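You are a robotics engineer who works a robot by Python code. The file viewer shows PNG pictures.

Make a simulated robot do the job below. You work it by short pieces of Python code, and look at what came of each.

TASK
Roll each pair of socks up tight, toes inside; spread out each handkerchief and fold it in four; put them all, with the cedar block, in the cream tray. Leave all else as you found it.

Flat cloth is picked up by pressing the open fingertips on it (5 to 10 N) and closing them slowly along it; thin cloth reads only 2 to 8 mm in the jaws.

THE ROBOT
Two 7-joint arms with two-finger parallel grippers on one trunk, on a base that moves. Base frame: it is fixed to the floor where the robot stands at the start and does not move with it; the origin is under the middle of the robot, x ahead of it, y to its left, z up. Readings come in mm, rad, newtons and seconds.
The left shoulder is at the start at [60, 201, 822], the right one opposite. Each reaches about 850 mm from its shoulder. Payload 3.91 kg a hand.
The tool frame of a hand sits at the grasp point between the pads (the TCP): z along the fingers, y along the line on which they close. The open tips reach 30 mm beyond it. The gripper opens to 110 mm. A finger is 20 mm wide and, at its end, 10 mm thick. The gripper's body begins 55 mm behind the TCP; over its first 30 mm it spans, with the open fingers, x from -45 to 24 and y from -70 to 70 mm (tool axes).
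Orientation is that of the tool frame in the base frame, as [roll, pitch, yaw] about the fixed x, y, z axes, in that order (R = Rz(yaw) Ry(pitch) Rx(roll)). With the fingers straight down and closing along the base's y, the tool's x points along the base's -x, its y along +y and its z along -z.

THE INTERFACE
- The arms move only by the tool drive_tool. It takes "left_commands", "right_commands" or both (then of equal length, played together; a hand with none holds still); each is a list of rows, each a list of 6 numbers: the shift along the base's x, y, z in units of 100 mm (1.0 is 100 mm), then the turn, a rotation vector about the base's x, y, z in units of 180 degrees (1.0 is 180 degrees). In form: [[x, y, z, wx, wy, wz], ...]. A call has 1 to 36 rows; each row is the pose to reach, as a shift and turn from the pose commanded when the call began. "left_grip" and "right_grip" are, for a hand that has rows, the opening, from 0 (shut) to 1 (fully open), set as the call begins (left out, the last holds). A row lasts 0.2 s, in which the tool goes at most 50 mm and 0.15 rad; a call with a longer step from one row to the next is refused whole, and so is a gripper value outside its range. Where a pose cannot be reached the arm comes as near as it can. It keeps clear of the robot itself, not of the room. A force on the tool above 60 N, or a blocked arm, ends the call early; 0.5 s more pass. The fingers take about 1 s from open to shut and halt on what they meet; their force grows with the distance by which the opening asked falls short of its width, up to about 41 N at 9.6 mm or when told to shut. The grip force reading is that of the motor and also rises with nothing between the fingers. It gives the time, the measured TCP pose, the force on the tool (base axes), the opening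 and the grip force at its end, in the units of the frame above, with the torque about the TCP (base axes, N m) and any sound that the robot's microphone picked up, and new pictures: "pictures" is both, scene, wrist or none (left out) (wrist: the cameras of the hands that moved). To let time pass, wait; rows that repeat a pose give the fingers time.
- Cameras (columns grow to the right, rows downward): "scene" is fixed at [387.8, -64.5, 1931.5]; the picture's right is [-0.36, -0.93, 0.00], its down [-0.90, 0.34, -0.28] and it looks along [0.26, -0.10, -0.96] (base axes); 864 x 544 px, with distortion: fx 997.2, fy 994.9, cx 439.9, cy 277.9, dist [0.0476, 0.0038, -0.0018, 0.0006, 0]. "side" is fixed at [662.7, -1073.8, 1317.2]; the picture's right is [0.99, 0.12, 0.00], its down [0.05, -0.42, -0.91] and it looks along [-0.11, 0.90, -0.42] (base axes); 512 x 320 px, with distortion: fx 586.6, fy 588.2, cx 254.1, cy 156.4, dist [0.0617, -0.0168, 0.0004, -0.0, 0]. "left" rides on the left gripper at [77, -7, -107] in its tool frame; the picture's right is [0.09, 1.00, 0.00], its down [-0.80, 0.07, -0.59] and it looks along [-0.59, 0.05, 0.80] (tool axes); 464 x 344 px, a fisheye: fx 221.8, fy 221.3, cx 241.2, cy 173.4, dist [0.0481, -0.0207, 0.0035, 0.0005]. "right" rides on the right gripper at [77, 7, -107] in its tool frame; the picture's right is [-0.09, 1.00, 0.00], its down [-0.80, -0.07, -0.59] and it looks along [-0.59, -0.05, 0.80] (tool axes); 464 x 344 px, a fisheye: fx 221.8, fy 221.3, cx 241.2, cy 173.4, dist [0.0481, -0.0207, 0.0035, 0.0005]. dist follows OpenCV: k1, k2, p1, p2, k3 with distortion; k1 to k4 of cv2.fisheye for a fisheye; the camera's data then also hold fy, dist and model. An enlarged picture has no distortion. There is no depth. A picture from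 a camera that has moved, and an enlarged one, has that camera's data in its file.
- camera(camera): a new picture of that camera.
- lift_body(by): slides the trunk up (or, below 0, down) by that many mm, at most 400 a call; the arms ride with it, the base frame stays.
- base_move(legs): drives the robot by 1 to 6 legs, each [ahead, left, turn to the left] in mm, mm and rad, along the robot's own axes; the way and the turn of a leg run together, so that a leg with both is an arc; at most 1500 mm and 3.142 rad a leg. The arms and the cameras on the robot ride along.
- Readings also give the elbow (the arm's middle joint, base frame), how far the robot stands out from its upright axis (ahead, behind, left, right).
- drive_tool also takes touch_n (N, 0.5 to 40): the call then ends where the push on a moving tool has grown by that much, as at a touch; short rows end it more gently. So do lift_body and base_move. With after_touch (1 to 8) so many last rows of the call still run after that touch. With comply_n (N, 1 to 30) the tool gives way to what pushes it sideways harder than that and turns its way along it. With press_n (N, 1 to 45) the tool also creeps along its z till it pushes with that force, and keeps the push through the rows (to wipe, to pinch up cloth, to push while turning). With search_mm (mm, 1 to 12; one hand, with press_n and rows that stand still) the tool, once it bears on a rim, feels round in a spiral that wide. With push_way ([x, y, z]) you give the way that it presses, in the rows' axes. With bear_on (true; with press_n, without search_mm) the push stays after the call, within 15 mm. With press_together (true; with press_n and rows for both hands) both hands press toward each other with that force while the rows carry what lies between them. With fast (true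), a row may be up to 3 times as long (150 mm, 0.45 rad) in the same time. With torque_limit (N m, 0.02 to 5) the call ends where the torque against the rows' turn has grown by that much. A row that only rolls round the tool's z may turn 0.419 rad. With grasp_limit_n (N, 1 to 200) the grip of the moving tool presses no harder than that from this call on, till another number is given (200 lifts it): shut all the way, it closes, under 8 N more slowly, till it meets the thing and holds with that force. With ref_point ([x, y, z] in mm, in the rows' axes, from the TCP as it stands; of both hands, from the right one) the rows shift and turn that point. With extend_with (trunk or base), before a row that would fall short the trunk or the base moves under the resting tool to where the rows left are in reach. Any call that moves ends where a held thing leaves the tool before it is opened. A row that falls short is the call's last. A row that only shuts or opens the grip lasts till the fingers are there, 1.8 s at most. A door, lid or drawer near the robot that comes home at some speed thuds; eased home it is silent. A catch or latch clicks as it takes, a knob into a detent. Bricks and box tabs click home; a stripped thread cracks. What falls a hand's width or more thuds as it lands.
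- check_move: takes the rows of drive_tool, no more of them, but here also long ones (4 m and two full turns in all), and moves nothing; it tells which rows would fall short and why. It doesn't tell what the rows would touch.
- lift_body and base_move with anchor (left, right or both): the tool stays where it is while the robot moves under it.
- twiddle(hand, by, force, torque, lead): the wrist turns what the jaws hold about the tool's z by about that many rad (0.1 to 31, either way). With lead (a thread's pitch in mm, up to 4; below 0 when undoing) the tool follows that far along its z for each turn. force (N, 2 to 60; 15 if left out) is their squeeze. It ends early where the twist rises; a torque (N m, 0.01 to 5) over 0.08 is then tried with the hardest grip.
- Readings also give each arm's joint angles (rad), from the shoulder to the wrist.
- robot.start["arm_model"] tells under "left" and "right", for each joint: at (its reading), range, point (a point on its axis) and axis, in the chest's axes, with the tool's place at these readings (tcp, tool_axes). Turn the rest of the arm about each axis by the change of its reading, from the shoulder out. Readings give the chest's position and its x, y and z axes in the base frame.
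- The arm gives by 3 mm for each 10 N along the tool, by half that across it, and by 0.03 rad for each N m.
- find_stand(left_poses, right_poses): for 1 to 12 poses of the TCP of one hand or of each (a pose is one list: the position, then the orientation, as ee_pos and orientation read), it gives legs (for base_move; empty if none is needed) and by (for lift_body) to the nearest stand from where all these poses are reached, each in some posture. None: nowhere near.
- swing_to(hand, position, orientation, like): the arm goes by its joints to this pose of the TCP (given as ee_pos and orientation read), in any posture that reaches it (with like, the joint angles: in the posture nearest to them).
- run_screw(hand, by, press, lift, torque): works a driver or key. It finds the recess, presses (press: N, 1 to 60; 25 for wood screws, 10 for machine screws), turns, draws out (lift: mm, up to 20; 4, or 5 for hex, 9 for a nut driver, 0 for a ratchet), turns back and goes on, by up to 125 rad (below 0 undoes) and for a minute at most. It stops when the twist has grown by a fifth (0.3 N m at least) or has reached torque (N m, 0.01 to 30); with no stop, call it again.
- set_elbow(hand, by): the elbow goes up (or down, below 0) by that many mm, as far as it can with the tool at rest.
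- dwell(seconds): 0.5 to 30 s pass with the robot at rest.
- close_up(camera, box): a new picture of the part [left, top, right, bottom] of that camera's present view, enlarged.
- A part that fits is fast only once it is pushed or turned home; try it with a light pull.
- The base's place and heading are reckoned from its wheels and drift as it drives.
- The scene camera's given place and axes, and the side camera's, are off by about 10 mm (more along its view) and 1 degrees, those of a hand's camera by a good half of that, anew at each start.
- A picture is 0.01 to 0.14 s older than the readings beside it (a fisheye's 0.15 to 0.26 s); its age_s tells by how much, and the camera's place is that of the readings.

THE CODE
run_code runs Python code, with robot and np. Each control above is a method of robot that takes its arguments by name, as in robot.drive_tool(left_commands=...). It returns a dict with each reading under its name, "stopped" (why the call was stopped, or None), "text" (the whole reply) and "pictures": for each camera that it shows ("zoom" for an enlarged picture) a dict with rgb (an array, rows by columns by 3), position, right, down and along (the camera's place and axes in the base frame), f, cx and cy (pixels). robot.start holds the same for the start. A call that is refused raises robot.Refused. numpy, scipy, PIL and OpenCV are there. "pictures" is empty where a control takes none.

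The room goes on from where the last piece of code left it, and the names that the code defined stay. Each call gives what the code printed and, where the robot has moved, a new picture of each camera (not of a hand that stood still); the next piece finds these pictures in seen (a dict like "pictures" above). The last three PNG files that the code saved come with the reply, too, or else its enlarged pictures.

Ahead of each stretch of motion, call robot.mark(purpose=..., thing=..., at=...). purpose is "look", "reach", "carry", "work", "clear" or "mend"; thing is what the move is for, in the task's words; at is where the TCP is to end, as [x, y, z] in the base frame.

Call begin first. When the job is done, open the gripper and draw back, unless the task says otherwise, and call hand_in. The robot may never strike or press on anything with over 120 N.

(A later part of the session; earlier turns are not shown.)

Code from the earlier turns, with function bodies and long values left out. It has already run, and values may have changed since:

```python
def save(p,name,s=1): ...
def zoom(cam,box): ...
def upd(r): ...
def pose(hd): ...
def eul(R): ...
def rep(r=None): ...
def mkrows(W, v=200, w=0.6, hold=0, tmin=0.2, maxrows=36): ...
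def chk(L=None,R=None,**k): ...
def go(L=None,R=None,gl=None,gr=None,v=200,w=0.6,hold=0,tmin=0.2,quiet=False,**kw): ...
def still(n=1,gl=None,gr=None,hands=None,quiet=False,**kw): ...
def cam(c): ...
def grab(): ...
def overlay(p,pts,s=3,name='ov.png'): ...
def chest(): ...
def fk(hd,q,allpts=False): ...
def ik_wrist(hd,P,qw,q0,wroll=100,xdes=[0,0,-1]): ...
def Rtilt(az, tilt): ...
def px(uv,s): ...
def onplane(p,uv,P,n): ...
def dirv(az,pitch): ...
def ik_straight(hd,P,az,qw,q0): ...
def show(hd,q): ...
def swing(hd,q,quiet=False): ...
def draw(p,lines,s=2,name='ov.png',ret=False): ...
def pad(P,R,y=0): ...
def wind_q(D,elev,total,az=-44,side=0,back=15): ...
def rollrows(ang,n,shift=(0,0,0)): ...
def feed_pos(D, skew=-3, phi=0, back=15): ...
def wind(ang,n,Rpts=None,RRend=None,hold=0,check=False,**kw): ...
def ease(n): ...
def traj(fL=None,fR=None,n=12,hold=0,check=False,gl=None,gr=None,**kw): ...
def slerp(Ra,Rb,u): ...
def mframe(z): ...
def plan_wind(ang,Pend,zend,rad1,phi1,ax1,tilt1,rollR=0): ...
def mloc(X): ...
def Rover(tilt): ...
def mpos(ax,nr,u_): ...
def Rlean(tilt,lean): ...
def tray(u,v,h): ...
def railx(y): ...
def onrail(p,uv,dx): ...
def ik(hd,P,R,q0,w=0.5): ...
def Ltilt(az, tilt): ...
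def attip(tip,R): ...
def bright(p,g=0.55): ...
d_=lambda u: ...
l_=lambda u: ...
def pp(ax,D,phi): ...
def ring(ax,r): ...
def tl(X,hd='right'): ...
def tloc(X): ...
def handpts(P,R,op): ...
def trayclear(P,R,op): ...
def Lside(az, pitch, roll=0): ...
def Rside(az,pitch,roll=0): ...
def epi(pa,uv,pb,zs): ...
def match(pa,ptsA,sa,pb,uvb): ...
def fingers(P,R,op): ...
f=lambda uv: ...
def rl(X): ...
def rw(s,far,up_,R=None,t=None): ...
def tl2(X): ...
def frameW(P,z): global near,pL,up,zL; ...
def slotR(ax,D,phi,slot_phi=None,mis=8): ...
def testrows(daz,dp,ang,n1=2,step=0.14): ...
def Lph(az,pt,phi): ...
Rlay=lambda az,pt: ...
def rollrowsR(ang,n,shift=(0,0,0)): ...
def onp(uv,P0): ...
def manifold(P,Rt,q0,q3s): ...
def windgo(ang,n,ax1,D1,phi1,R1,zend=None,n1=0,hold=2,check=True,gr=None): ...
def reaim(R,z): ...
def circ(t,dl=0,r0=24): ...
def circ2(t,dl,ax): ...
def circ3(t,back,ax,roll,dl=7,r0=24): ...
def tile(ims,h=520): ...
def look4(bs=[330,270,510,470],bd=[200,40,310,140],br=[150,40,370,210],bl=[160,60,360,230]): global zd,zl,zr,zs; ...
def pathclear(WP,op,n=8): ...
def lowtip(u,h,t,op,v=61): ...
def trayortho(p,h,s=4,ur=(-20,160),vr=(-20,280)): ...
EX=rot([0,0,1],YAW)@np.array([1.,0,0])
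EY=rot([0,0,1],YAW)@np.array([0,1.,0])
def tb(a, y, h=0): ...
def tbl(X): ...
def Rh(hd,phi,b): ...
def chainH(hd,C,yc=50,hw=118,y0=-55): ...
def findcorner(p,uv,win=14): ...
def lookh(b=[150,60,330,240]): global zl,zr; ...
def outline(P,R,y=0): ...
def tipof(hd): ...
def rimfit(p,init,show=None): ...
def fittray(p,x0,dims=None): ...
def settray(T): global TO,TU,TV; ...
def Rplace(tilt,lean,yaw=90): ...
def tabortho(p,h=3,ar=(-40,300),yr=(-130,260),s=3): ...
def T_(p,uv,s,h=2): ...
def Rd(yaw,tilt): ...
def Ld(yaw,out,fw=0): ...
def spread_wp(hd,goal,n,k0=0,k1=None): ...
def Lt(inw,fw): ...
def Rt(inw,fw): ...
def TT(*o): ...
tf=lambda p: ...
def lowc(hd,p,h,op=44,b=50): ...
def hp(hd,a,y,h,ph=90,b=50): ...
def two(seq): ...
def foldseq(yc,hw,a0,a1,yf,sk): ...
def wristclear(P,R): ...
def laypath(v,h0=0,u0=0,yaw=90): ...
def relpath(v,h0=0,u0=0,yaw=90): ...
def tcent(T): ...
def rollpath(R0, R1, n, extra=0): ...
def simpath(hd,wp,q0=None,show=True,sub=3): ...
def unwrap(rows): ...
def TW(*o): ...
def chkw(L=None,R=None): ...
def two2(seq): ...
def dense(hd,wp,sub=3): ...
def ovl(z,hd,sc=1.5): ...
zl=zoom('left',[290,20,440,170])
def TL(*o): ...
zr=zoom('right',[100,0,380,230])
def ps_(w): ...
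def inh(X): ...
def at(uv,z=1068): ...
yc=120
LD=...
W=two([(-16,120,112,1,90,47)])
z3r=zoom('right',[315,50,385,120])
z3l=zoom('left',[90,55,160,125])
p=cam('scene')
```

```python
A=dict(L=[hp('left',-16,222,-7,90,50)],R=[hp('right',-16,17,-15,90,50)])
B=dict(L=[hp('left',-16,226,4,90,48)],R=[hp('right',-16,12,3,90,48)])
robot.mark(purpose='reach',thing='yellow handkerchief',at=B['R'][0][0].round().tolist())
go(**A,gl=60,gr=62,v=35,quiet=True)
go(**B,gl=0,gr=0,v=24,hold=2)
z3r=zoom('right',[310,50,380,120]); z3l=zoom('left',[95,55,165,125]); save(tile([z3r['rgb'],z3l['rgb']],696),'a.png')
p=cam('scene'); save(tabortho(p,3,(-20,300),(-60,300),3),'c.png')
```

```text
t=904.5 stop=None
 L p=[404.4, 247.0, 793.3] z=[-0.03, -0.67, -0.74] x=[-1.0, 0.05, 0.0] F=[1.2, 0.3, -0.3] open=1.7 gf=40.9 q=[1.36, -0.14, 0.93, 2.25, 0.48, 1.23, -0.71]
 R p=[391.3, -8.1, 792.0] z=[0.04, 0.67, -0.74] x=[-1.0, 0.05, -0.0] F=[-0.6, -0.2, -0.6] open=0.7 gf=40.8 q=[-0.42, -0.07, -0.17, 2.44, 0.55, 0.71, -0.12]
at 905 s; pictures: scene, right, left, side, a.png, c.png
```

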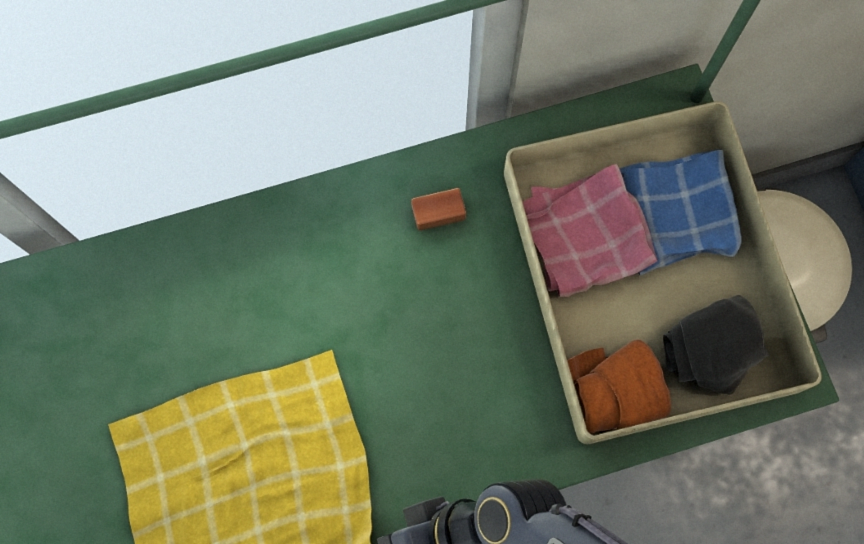

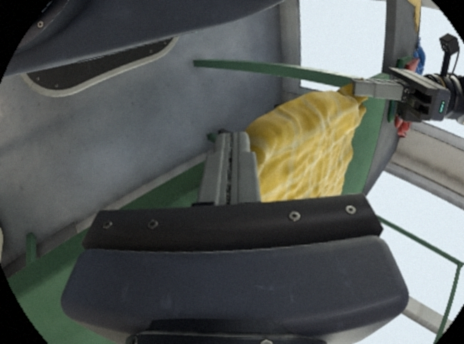

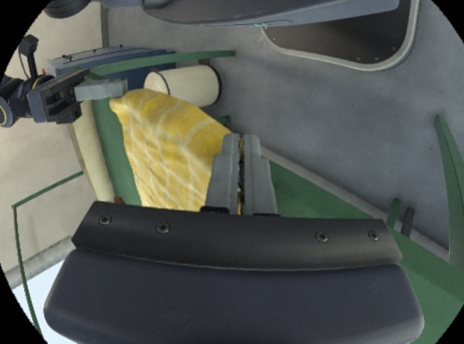

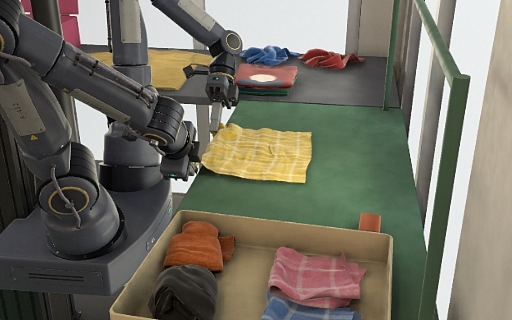

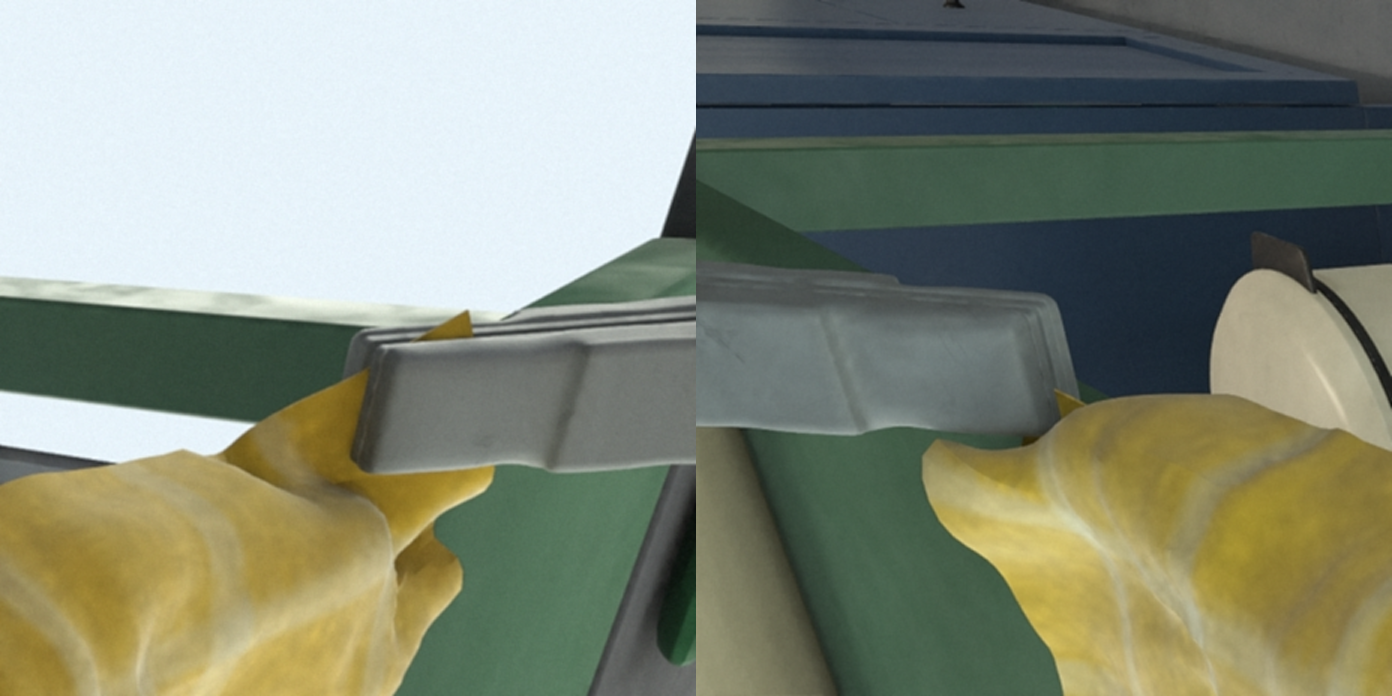

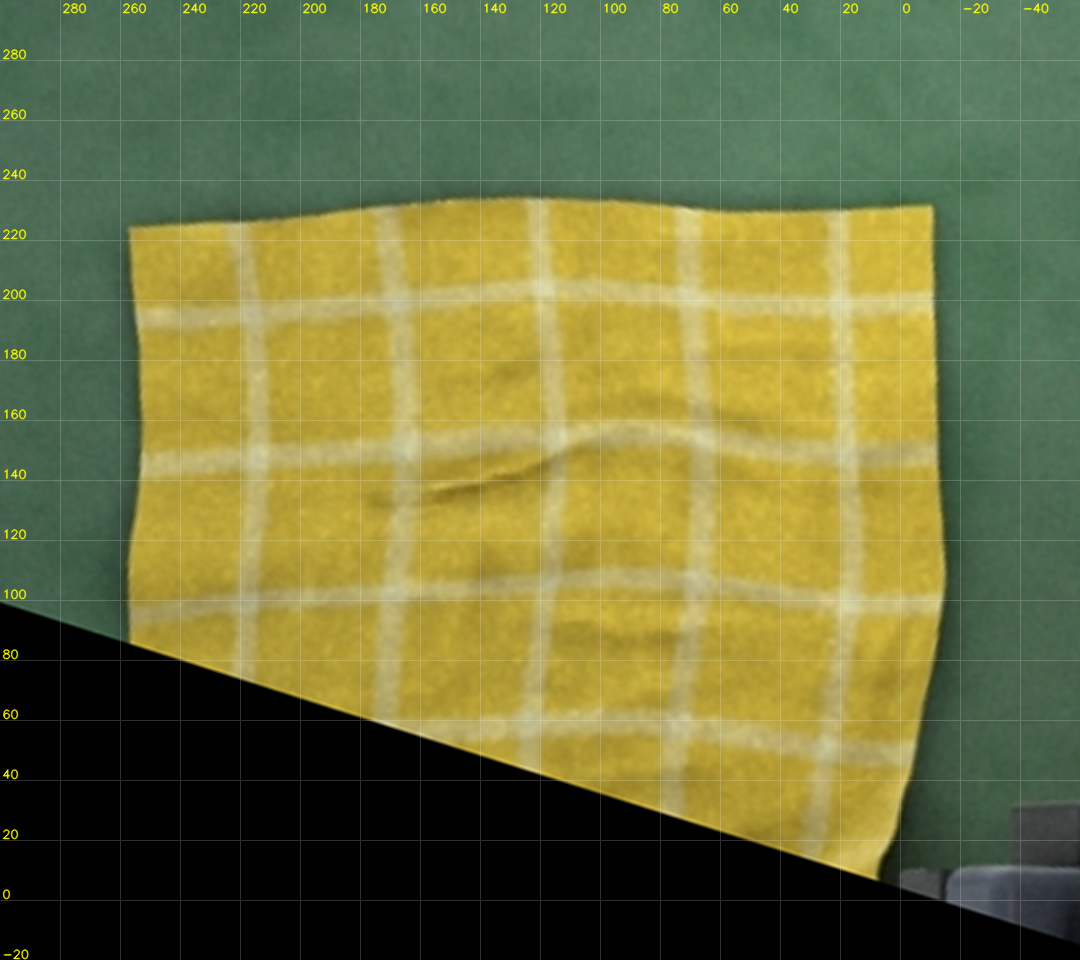

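```python
zr=zoom('right',[190,90,310,210]); z3l=zoom('left',[100,70,200,170]); z4=zoom('side',[170,125,250,195])
save(tile([zr['rgb'],z3l['rgb']],696),'a.png'); save(tile([z4['rgb']],640),'b.png')
```

```text
at 905 s; pictures: a.png, b.png
```

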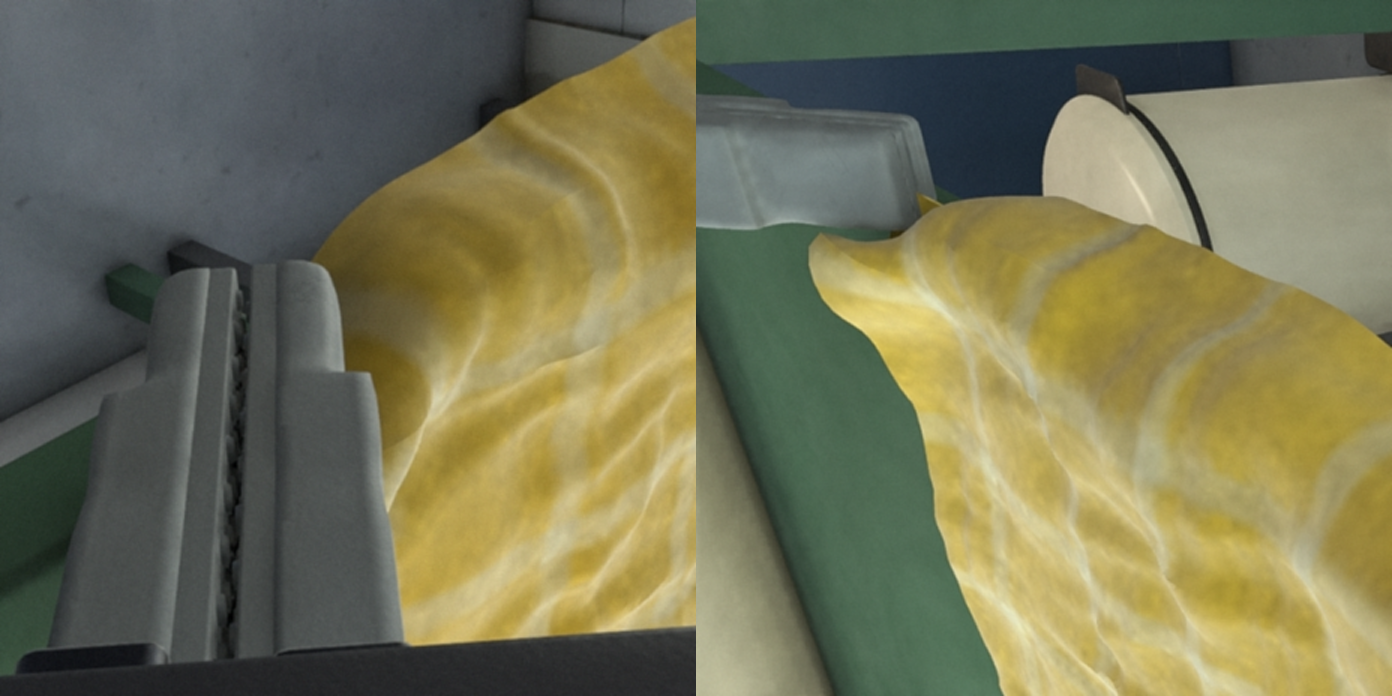

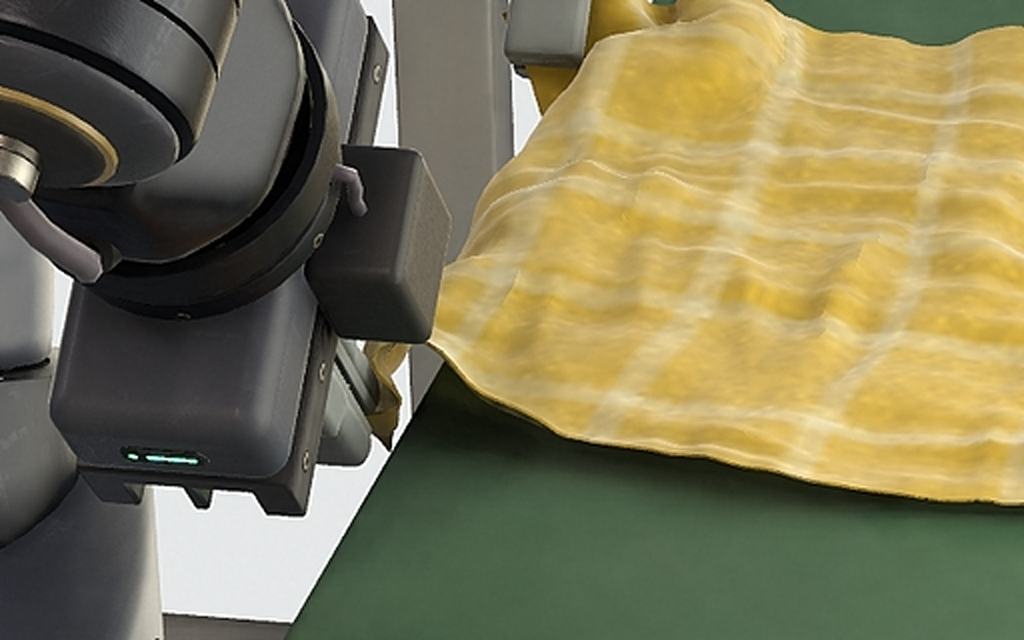

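```python
g2=hp('right',-20,-6,12,90,48)
robot.mark(purpose='mend',thing='yellow handkerchief',at=g2[0].round().tolist())
go(R=[g2],v=40,quiet=True); still(1,gr=56)
zr=zoom('right',[170,80,310,220]); z3l=zoom('left',[100,60,200,160]); z4=zoom('side',[170,135,240,195])
save(tile([zr['rgb'],z3l['rgb']],696),'a.png'); save(tile([z4['rgb']],640),'b.png')
```

```text
t=906.7 stop=None
 L p=[404.3, 246.9, 793.4] z=[-0.03, -0.67, -0.74] x=[-1.0, 0.05, -0.0] F=[1.2, 0.3, -0.5] open=1.7 gf=41.3 q=[1.36, -0.14, 0.93, 2.25, 0.48, 1.23, -0.71]
 R p=[386.4, -24.7, 801.7] z=[0.03, 0.67, -0.74] x=[-1.0, 0.05, 0.01] F=[-0.8, 0.2, -0.8] open=56.4 gf=0.1 q=[-0.38, -0.14, -0.19, 2.43, 0.49, 0.8, -0.1]
at 907 s; pictures: scene, right, side, a.png, b.png
```

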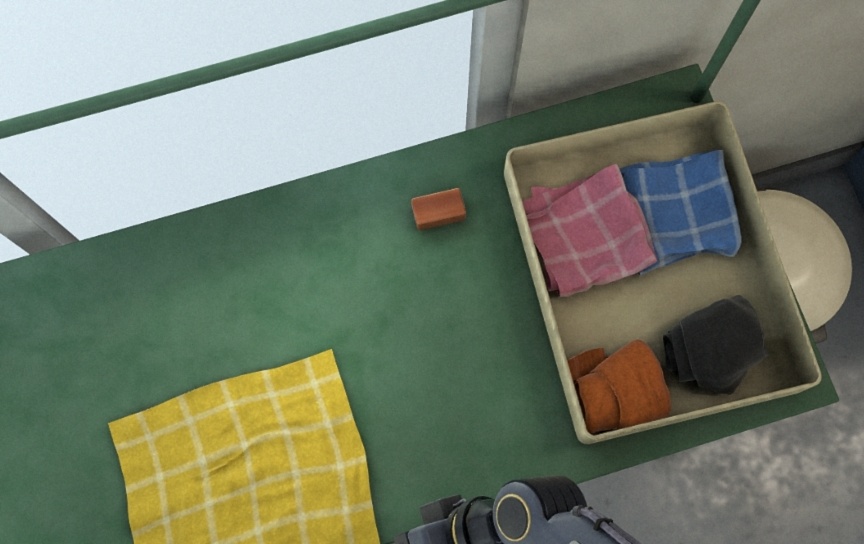

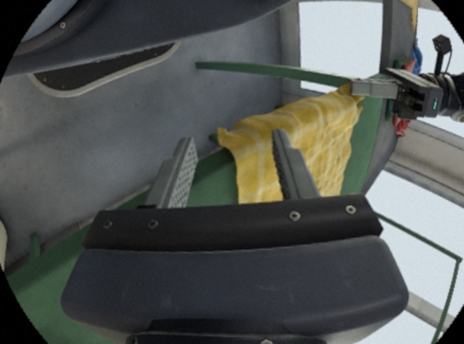

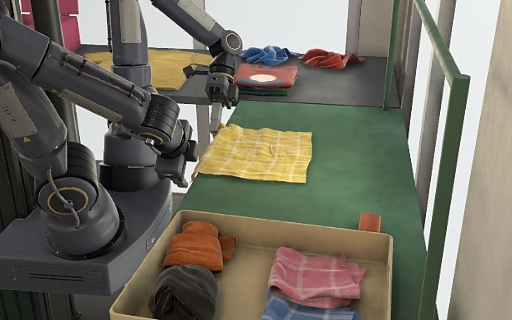

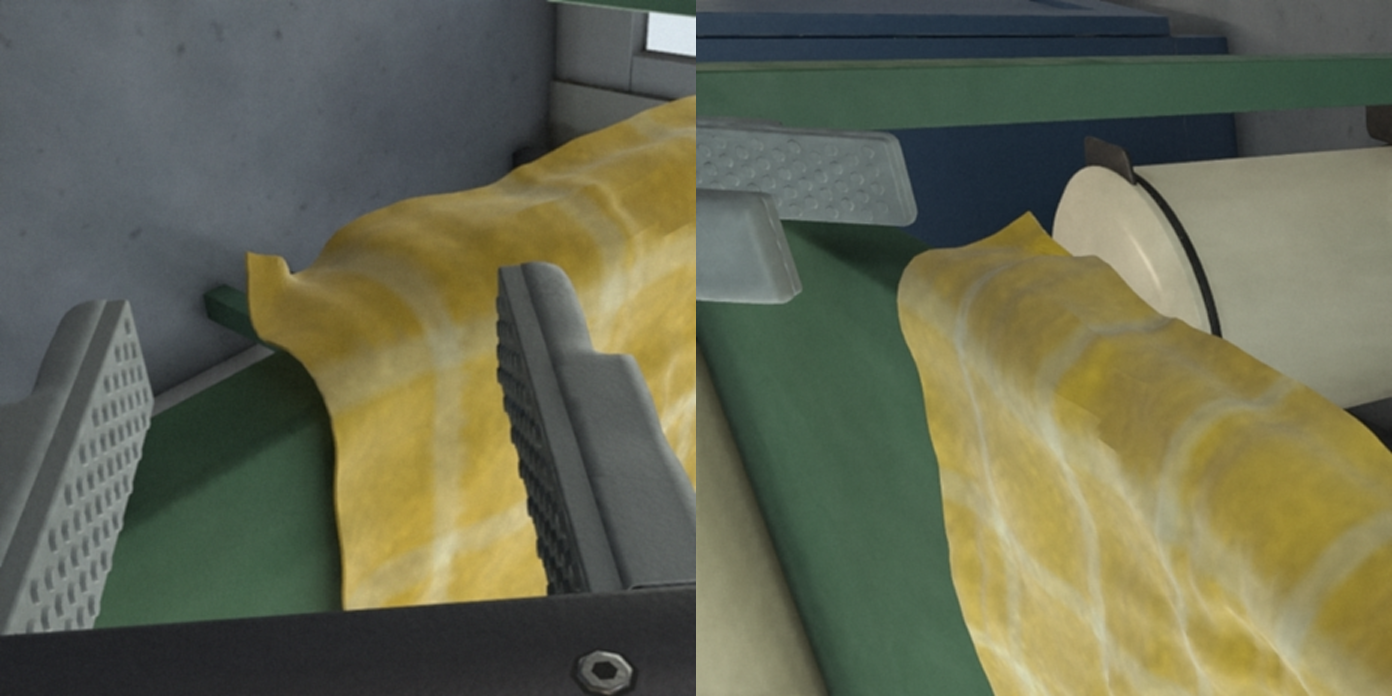

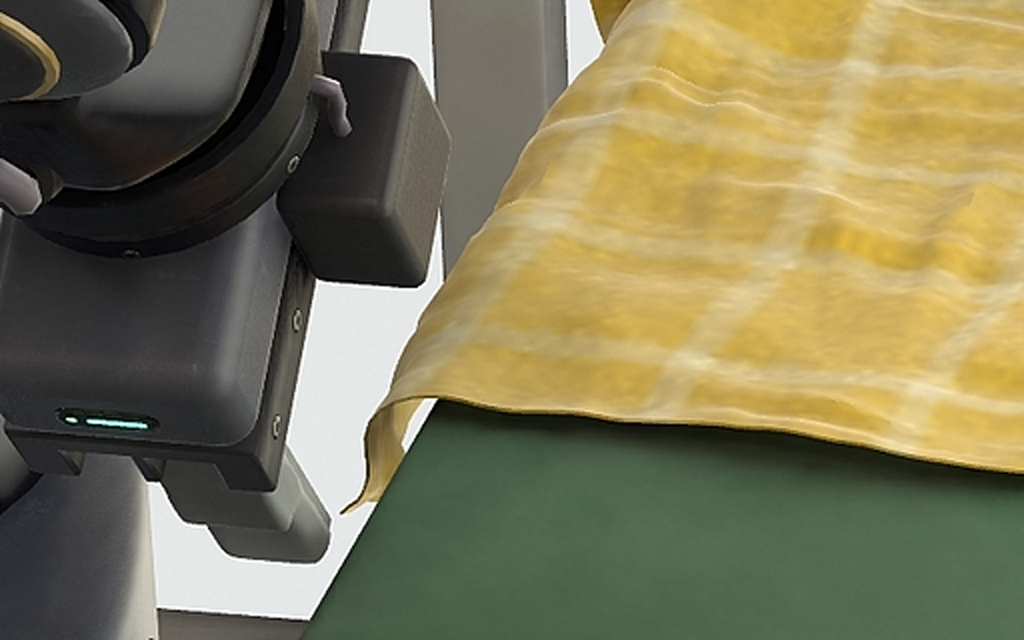

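```python
print('corner',TT((zr,(248,253),1.5),(z3l,(334,211),1.5)),TT((zr,(248,253),1.5),(z3l,(334,211),1.5),(z4,(342,513),2)))
print('bend',TT((zr,(255,335),1.5),(z3l,(925-696,253),1.5)),TT((zr,(255,335),1.5),(z4,(372,420),2)))
print('top',TT((zr,(305,368),1.5),(z3l,(900-696,285),1.5)),TT((zr,(305,368),1.5),(z4,(415,399),2)))
print('lower edge',TT((zr,(283,258),1.5),(z3l,(1075-696,256),1.5)))
print('stripe cross',TT((zr,(440,345),1.5),(z3l,(960-696,335),1.5)))
print('stripe2 low',TT((zr,(495,185),1.5),(z3l,(1172-696,320),1.5)))
print('fingers',[[tbl(f[k]).tolist() for k in(1,2,5,6)] for f in fingers(*pose('right'),56)])
# table edge in right camera
for uv in[(155,415),(275,350)]: print('edge',T_(zr,uv,1.5,0))
```

```text
corner (array([-20.,   8., -25.]), [0.3, 0.3]) (array([-20.,   7., -26.]), [1.5, 0.4, 1.7])
bend (array([-12.,  -5.,  -5.]), [2.6, 2.6]) (array([-13.,  -4.,  -4.]), [3.6, 3.6])
top (array([-6., -2.,  3.]), [2.8, 2.8]) (array([-5.,  3., -1.]), [2.5, 2.5])
lower edge (array([-12.,  20., -30.]), [0.7, 0.7])
stripe cross (array([-1., 29.,  5.]), [0.2, 0.2])
stripe2 low (array([-12.,  76., -22.]), [0.1, 0.1])
fingers [[[-31.0, -26.0, -6.0], [-31.0, -34.0, -13.0], [-11.0, -34.0, -13.0], [-11.0, -26.0, -6.0]], [[-30.0, 15.0, 31.0], [-30.0, 23.0, 38.0], [-10.0, 23.0, 38.0], [-10.0, 15.0, 31.0]]]
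edge [-13. -31.   0.]
edge [-14.  -6.   0.]
at 907 s; pictures: none, as the robot has not moved
```

```python
W=[lowc('right',(-15,-25),22,56,48),lowc('right',(90,5),28,56,48),lowc('right',(178,28),14,56,48),lowc('right',(180,28),7,56,48)]
print([wristclear(*w) for w in W]); chkw(None,W)
robot.mark(purpose='mend',thing='yellow handkerchief',at=W[-1][0].round().tolist())
go(R=W,v=[80,150,130,40])
still(2,hands=['right'],press_n=4,push_way=[0,0,-1])
print([tbl(f[2]).tolist() for f in fingers(*pose('right'),56)])
```

```text
[126, 147, 160, 155]
every row is in reach
t=909.7 stop=None
 L p=[404.6, 247.0, 793.2] z=[-0.03, -0.67, -0.74] x=[-1.0, 0.05, 0.0] F=[1.2, 0.4, -0.4] open=1.7 gf=40.4 q=[1.36, -0.14, 0.93, 2.25, 0.48, 1.23, -0.71]
 R p=[590.2, 27.1, 821.4] z=[0.04, 0.67, -0.74] x=[-1.0, 0.05, -0.0] F=[-0.7, -0.2, -0.3] open=56.4 gf=0.0 q=[-0.36, 0.44, -0.18, 1.74, 0.56, 0.93, -0.09]
t=910.4 stop=None
 L p=[404.5, 247.0, 793.3] z=[-0.04, -0.67, -0.74] x=[-1.0, 0.05, 0.0] F=[1.2, 0.4, -0.3] open=1.7 gf=41.0 q=[1.36, -0.14, 0.93, 2.25, 0.48, 1.23, -0.71]
 R p=[590.2, 27.5, 819.3] z=[0.04, 0.67, -0.74] x=[-1.0, 0.05, -0.0] F=[-1.6, 0.5, 2.7] open=56.1 gf=0.1 q=[-0.36, 0.44, -0.17, 1.75, 0.57, 0.92, -0.1]
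[[171.0, 29.0, 5.0], [170.0, 85.0, 56.0]]
at 910 s; pictures: scene, right, side
```

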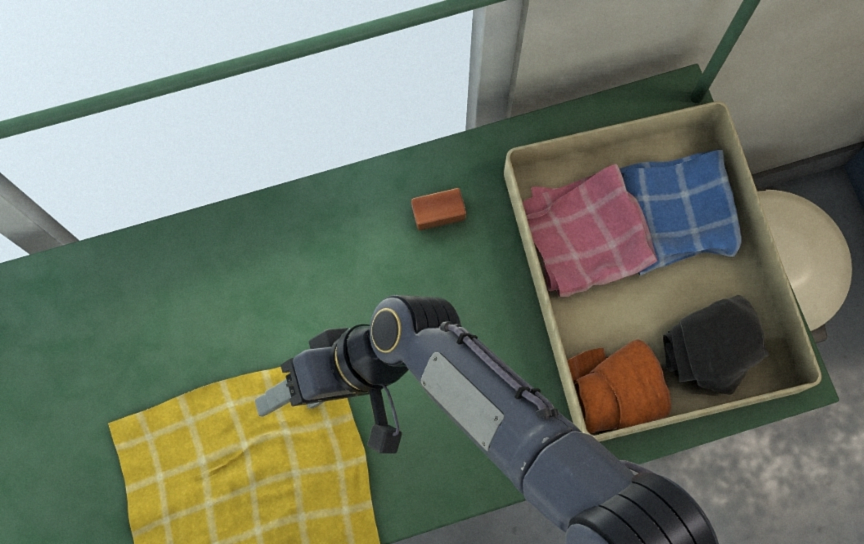

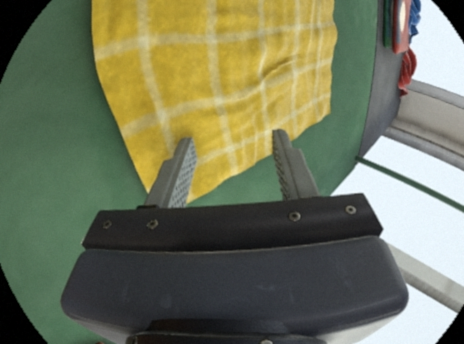

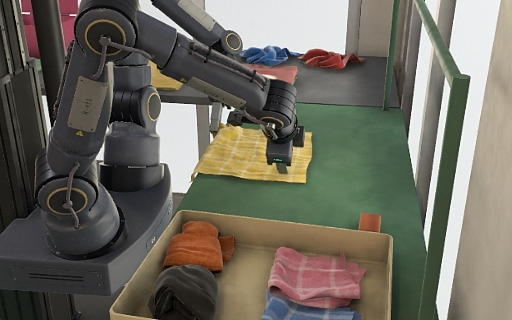

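```python
P,R=pose('right'); g2=(P+19*EX-6*EY,R)
robot.mark(purpose='mend',thing='yellow handkerchief',at=g2[0].round().tolist())
go(R=[g2],v=25,press_n=4,push_way=[0,0,-1])
z3l=zoom('left',[100,50,210,160]); z4=zoom('side',[170,120,330,200]); p=cam('scene')
save(tile([z3l['rgb']],696),'a.png'); save(tile([z4['rgb']],640),'b.png'); save(tabortho(p,3,(-20,300),(-60,300),3),'c.png')
```

```text
t=911.8 stop=None
 L p=[404.6, 247.0, 793.3] z=[-0.04, -0.67, -0.74] x=[-1.0, 0.05, 0.0] F=[1.1, 0.3, -0.1] open=1.7 gf=40.9 q=[1.36, -0.14, 0.93, 2.25, 0.48, 1.23, -0.71]
 R p=[608.3, 20.6, 819.3] z=[0.03, 0.67, -0.74] x=[-1.0, 0.05, -0.0] F=[-2.4, 0.0, 4.1] open=56.1 gf=0.1 q=[-0.33, 0.48, -0.18, 1.68, 0.56, 0.96, -0.11]
at 912 s; pictures: scene, right, side, a.png, b.png, c.png
```

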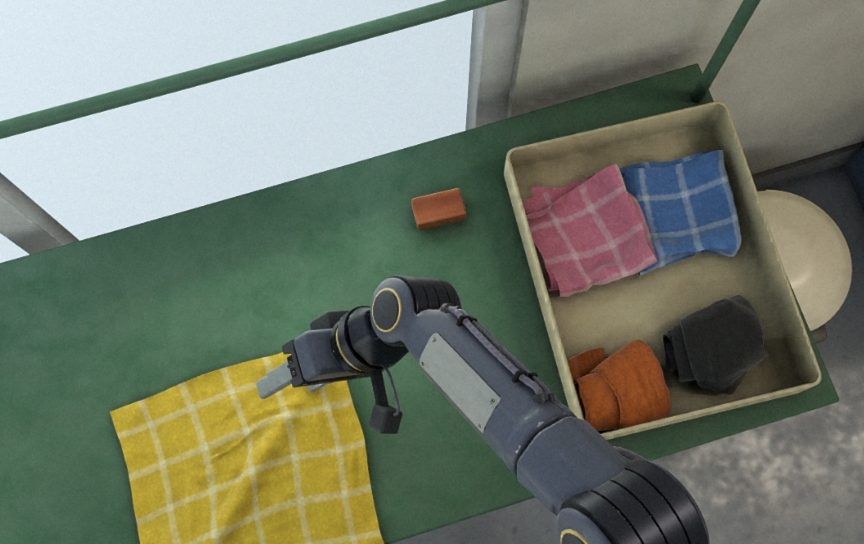

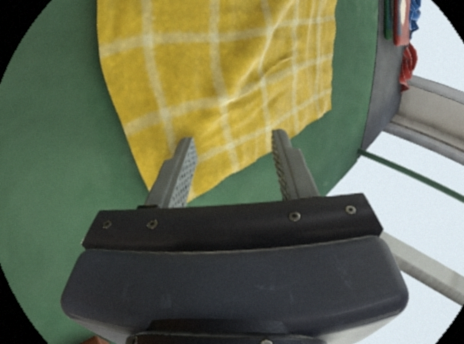

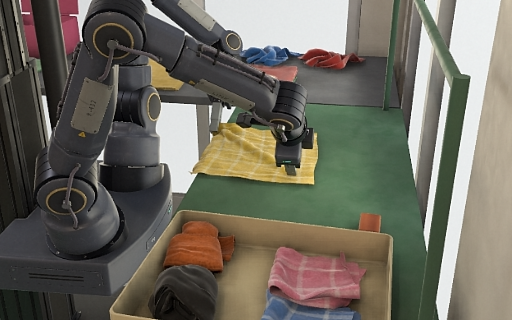

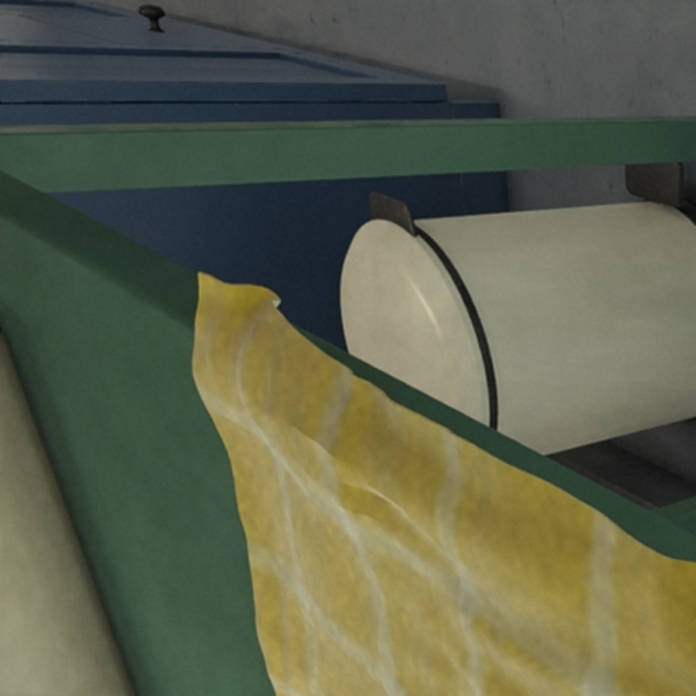

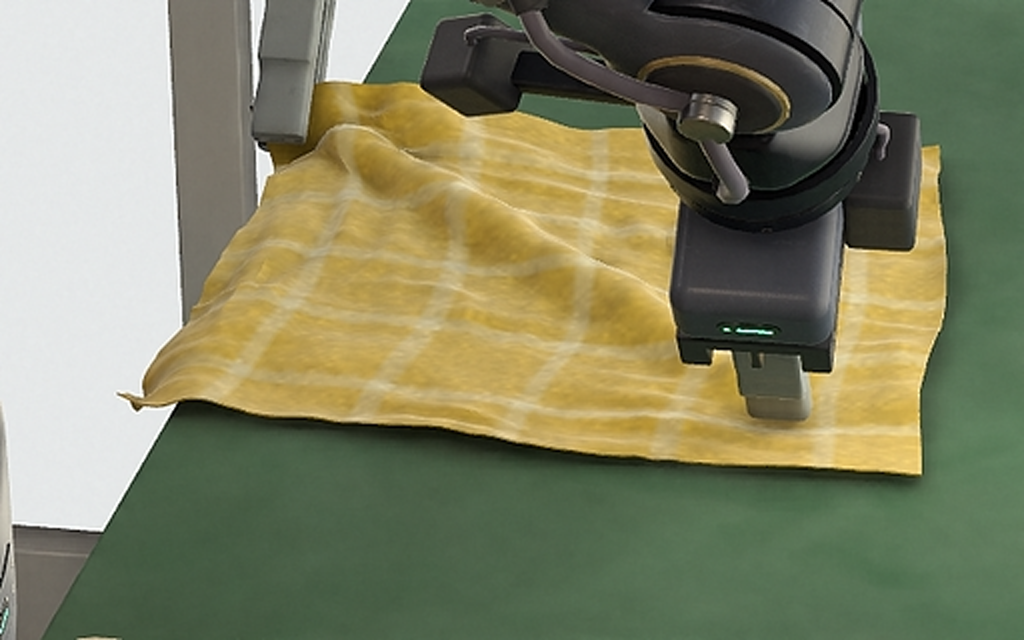

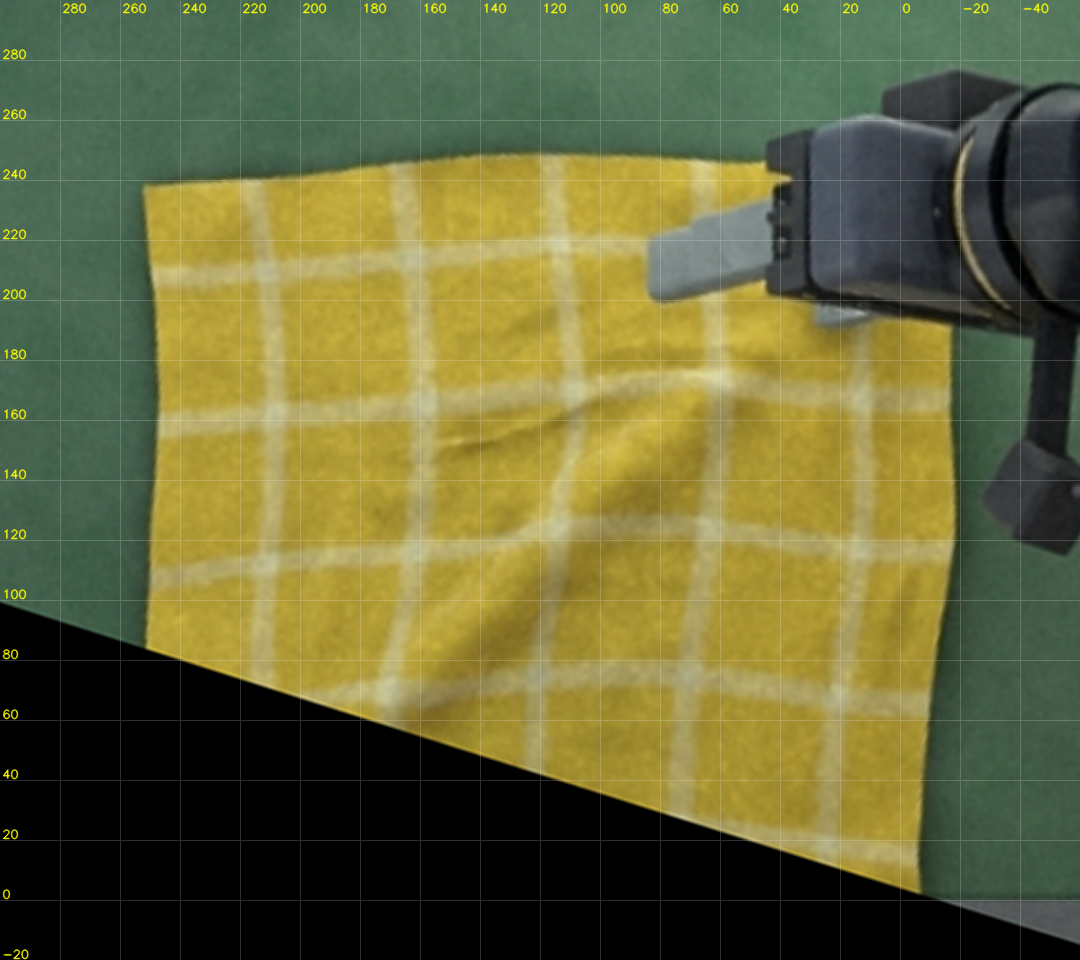

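```python
c=TT((z3l,(198,272),1.5),(z4,(118,394),2)); print(c)
W=[lowc('right',(197,20),16,56,48),lowc('right',(100,-5),28,56,48),lowc('right',(0,-30),18,56,48),hp('right',-15,-4,9,90,50)]
robot.mark(purpose='reach',thing='yellow handkerchief',at=W[-1][0].round().tolist())
# the lower finger must be past the table edge before it sinks
W.insert(3,lowc('right',(-17,-34),8,56,49))
go(R=W,v=[50,150,140,70,50])
zr=zoom('right',[170,80,310,220]); z3l=zoom('left',[100,60,200,160]); z4=zoom('side',[170,135,240,195])
save(tile([zr['rgb'],z3l['rgb']],696),'a.png'); save(tile([z4['rgb']],640),'b.png')
```

```text
(array([-19.,   1.,   3.]), [0.5, 0.5])
t=915.1 stop=None
 L p=[404.3, 246.8, 793.4] z=[-0.04, -0.67, -0.74] x=[-1.0, 0.05, 0.0] F=[1.3, 0.4, -0.3] open=1.7 gf=40.6 q=[1.36, -0.14, 0.93, 2.25, 0.48, 1.23, -0.71]
 R p=[391.8, -22.6, 797.5] z=[0.04, 0.64, -0.77] x=[-1.0, 0.05, -0.0] F=[-1.3, -0.2, -0.4] open=56.4 gf=0.0 q=[-0.39, -0.11, -0.16, 2.42, 0.45, 0.77, -0.04]
at 915 s; pictures: scene, right, side, a.png, b.png
```

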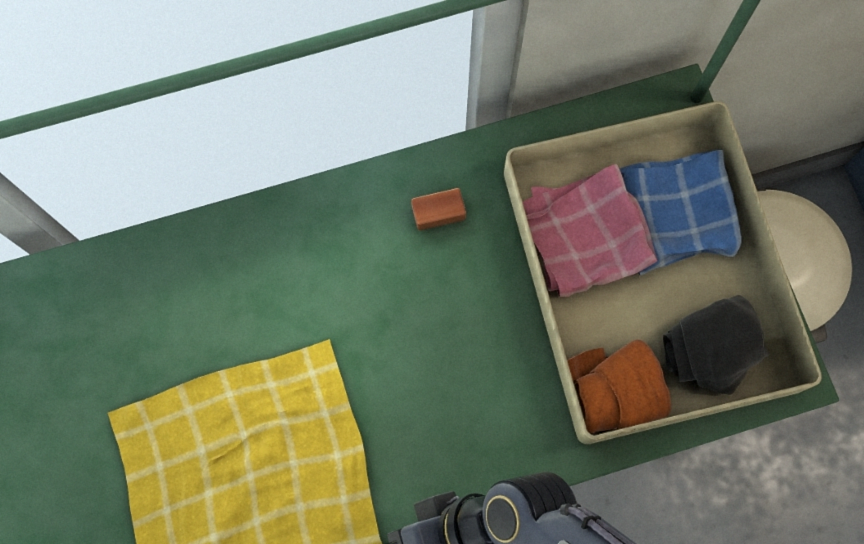

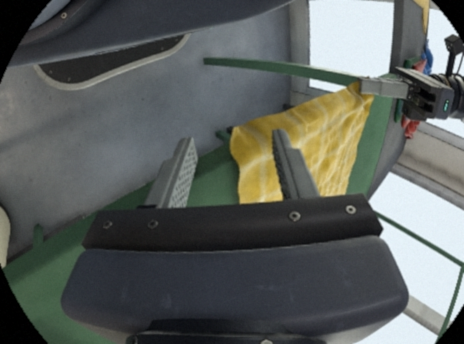

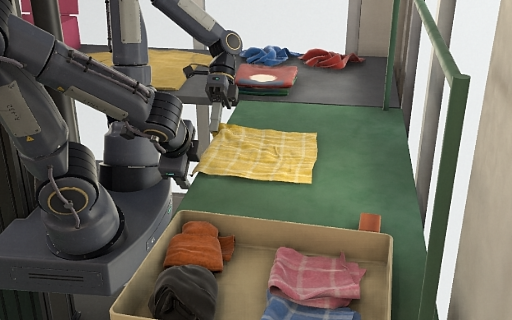

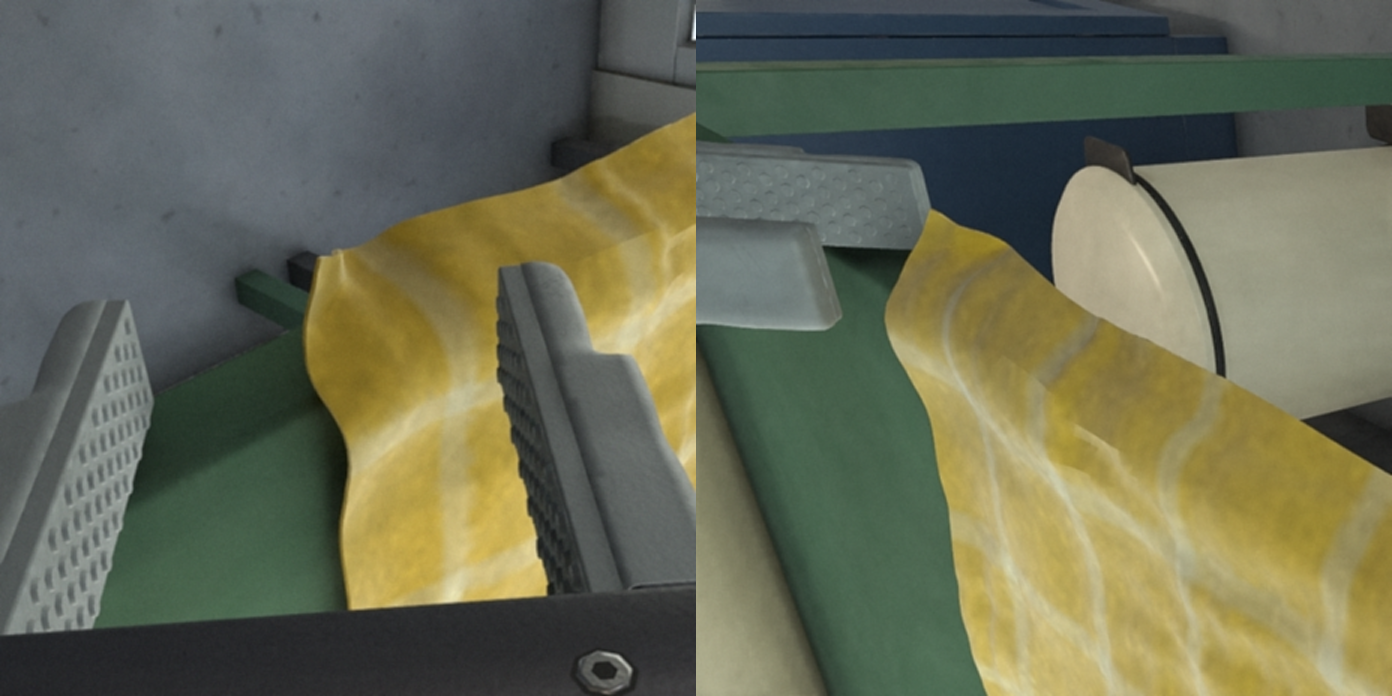

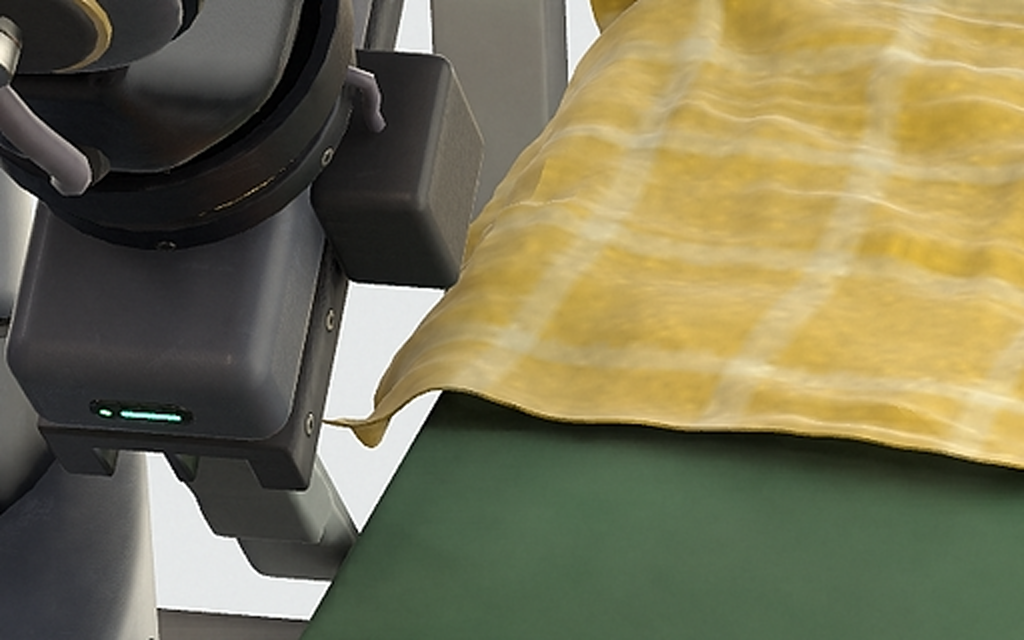

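```python
print('corner',TT((zr,(318,257),1.5),(z3l,(932-696,209),1.5)),TT((zr,(318,257),1.5),(z3l,(236,209),1.5),(z4,(322,421),2)))
print('kink',TT((zr,(338,251),1.5),(z3l,(985-696,236),1.5)))
print('stripe low',TT((zr,(365,238),1.5),(z3l,(1012-696,248),1.5)))
print('edge top',TT((zr,(306,360),1.5),(z3l,(886-696,315),1.5)))
print('stripe2 low',TT((zr,(572,175),1.5),(z3l,(1098-696,316),1.5)))
```

```text
corner (array([-22.,   5.,  -4.]), [0.0, 0.0]) (array([-22.,   4.,  -5.]), [0.9, 0.6, 1.3])
kink (array([-17.,  15., -11.]), [0.1, 0.1])
stripe low (array([-16.,  23., -13.]), [0.1, 0.1])
edge top (array([-3., -4.,  5.]), [6.5, 6.5])
stripe2 low (array([-14.,  73.,  -7.]), [0.1, 0.1])
at 915 s; pictures: none, as the robot has not moved
```

```python
W=[hp('right',-15,14,-6,90,50),hp('right',-15,34,-6,90,50),hp('right',-15,35,10,90,50)]
B=[hp('right',-15,24,5,90,48)]
robot.mark(purpose='reach',thing='yellow handkerchief',at=B[0][0].round().tolist())
go(R=W,v=45,quiet=True)
zr=zoom('right',[170,80,310,220]); z3l=zoom('left',[100,60,200,160])
save(tile([zr['rgb'],z3l['rgb']],696),'a.png'); rep()
```

```text
t=917.1 stop=None
 L p=[404.4, 246.9, 793.4] z=[-0.03, -0.67, -0.74] x=[-1.0, 0.05, 0.0] F=[1.2, 0.4, -0.3] open=1.7 gf=40.6 q=[1.36, -0.14, 0.93, 2.25, 0.48, 1.23, -0.71]
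 R p=[393.9, 16.4, 799.9] z=[0.04, 0.64, -0.77] x=[-1.0, 0.05, -0.0] F=[-0.9, -0.1, -0.6] open=56.4 gf=0.1 q=[-0.47, -0.04, -0.08, 2.4, 0.51, 0.67, 0.04]
at 917 s; pictures: scene, right, side, a.png
```

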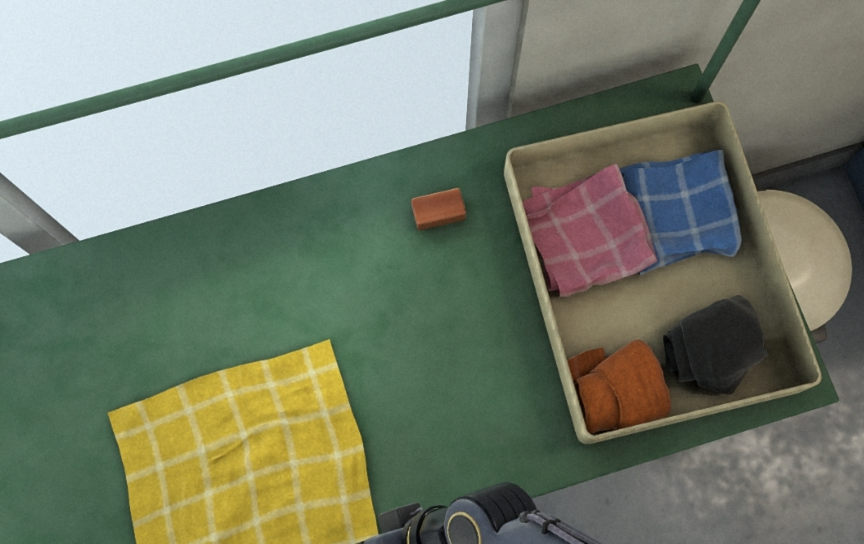

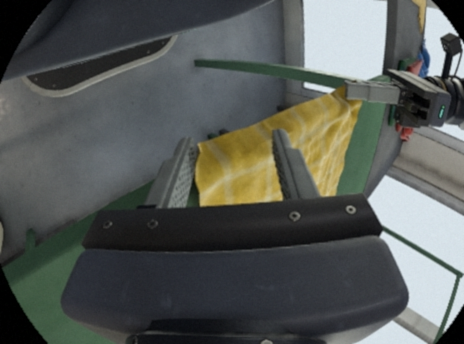

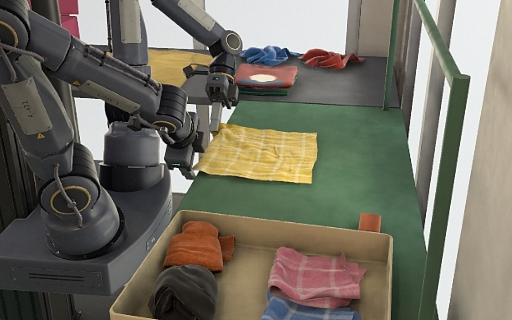

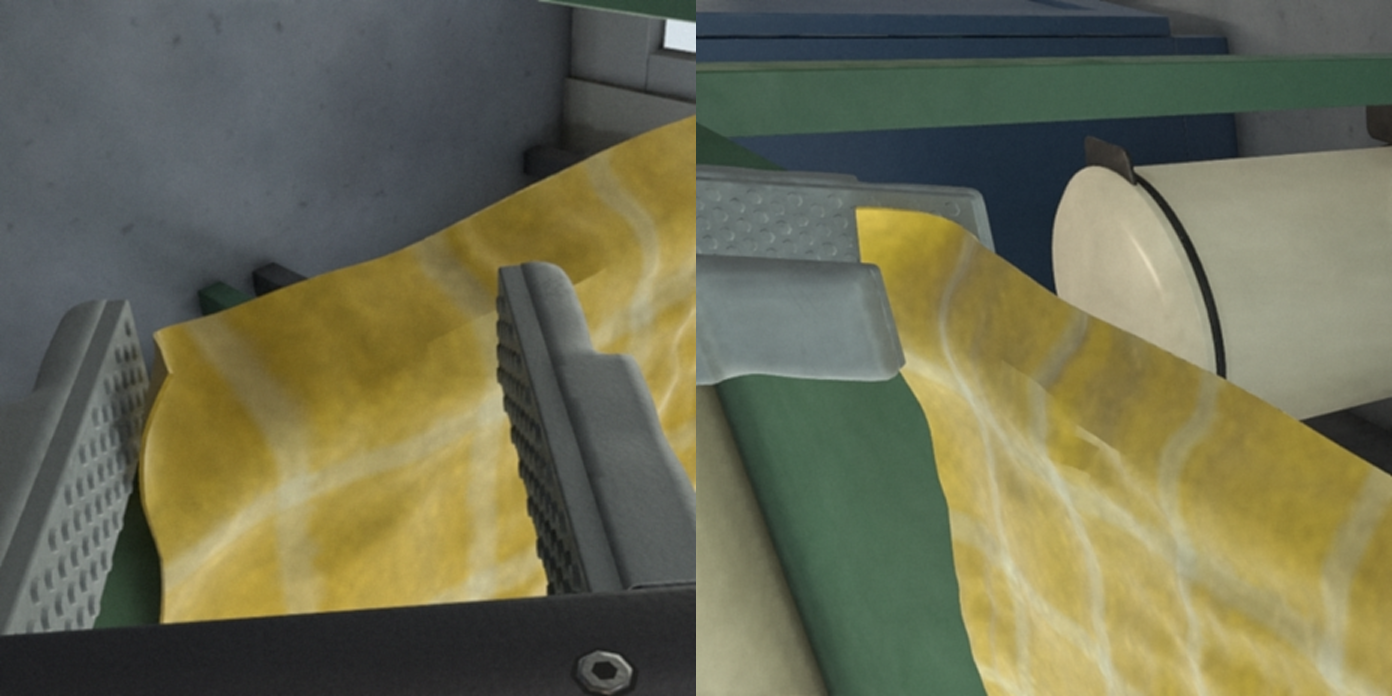

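```python
B=[hp('right',-15,20,3,90,48)]
go(R=B,gr=0,v=60,hold=3)
z3l=zoom('left',[95,55,165,125]); p=cam('scene')
save(tile([z3l['rgb']],696),'a.png'); save(tabortho(p,3,(-20,300),(-60,300),3),'c.png')
```

```text
t=918.3 stop=None
 L p=[404.3, 246.9, 793.4] z=[-0.03, -0.67, -0.74] x=[-1.0, 0.05, 0.0] F=[1.2, 0.4, -0.4] open=1.7 gf=41.0 q=[1.36, -0.14, 0.93, 2.25, 0.48, 1.23, -0.71]
 R p=[393.5, 0.6, 792.5] z=[0.03, 0.67, -0.75] x=[-1.0, 0.05, 0.0] F=[-1.3, 0.2, -0.1] open=1.7 gf=40.8 q=[-0.42, -0.04, -0.14, 2.42, 0.56, 0.7, -0.1]
at 918 s; pictures: scene, right, side, a.png, c.png
```

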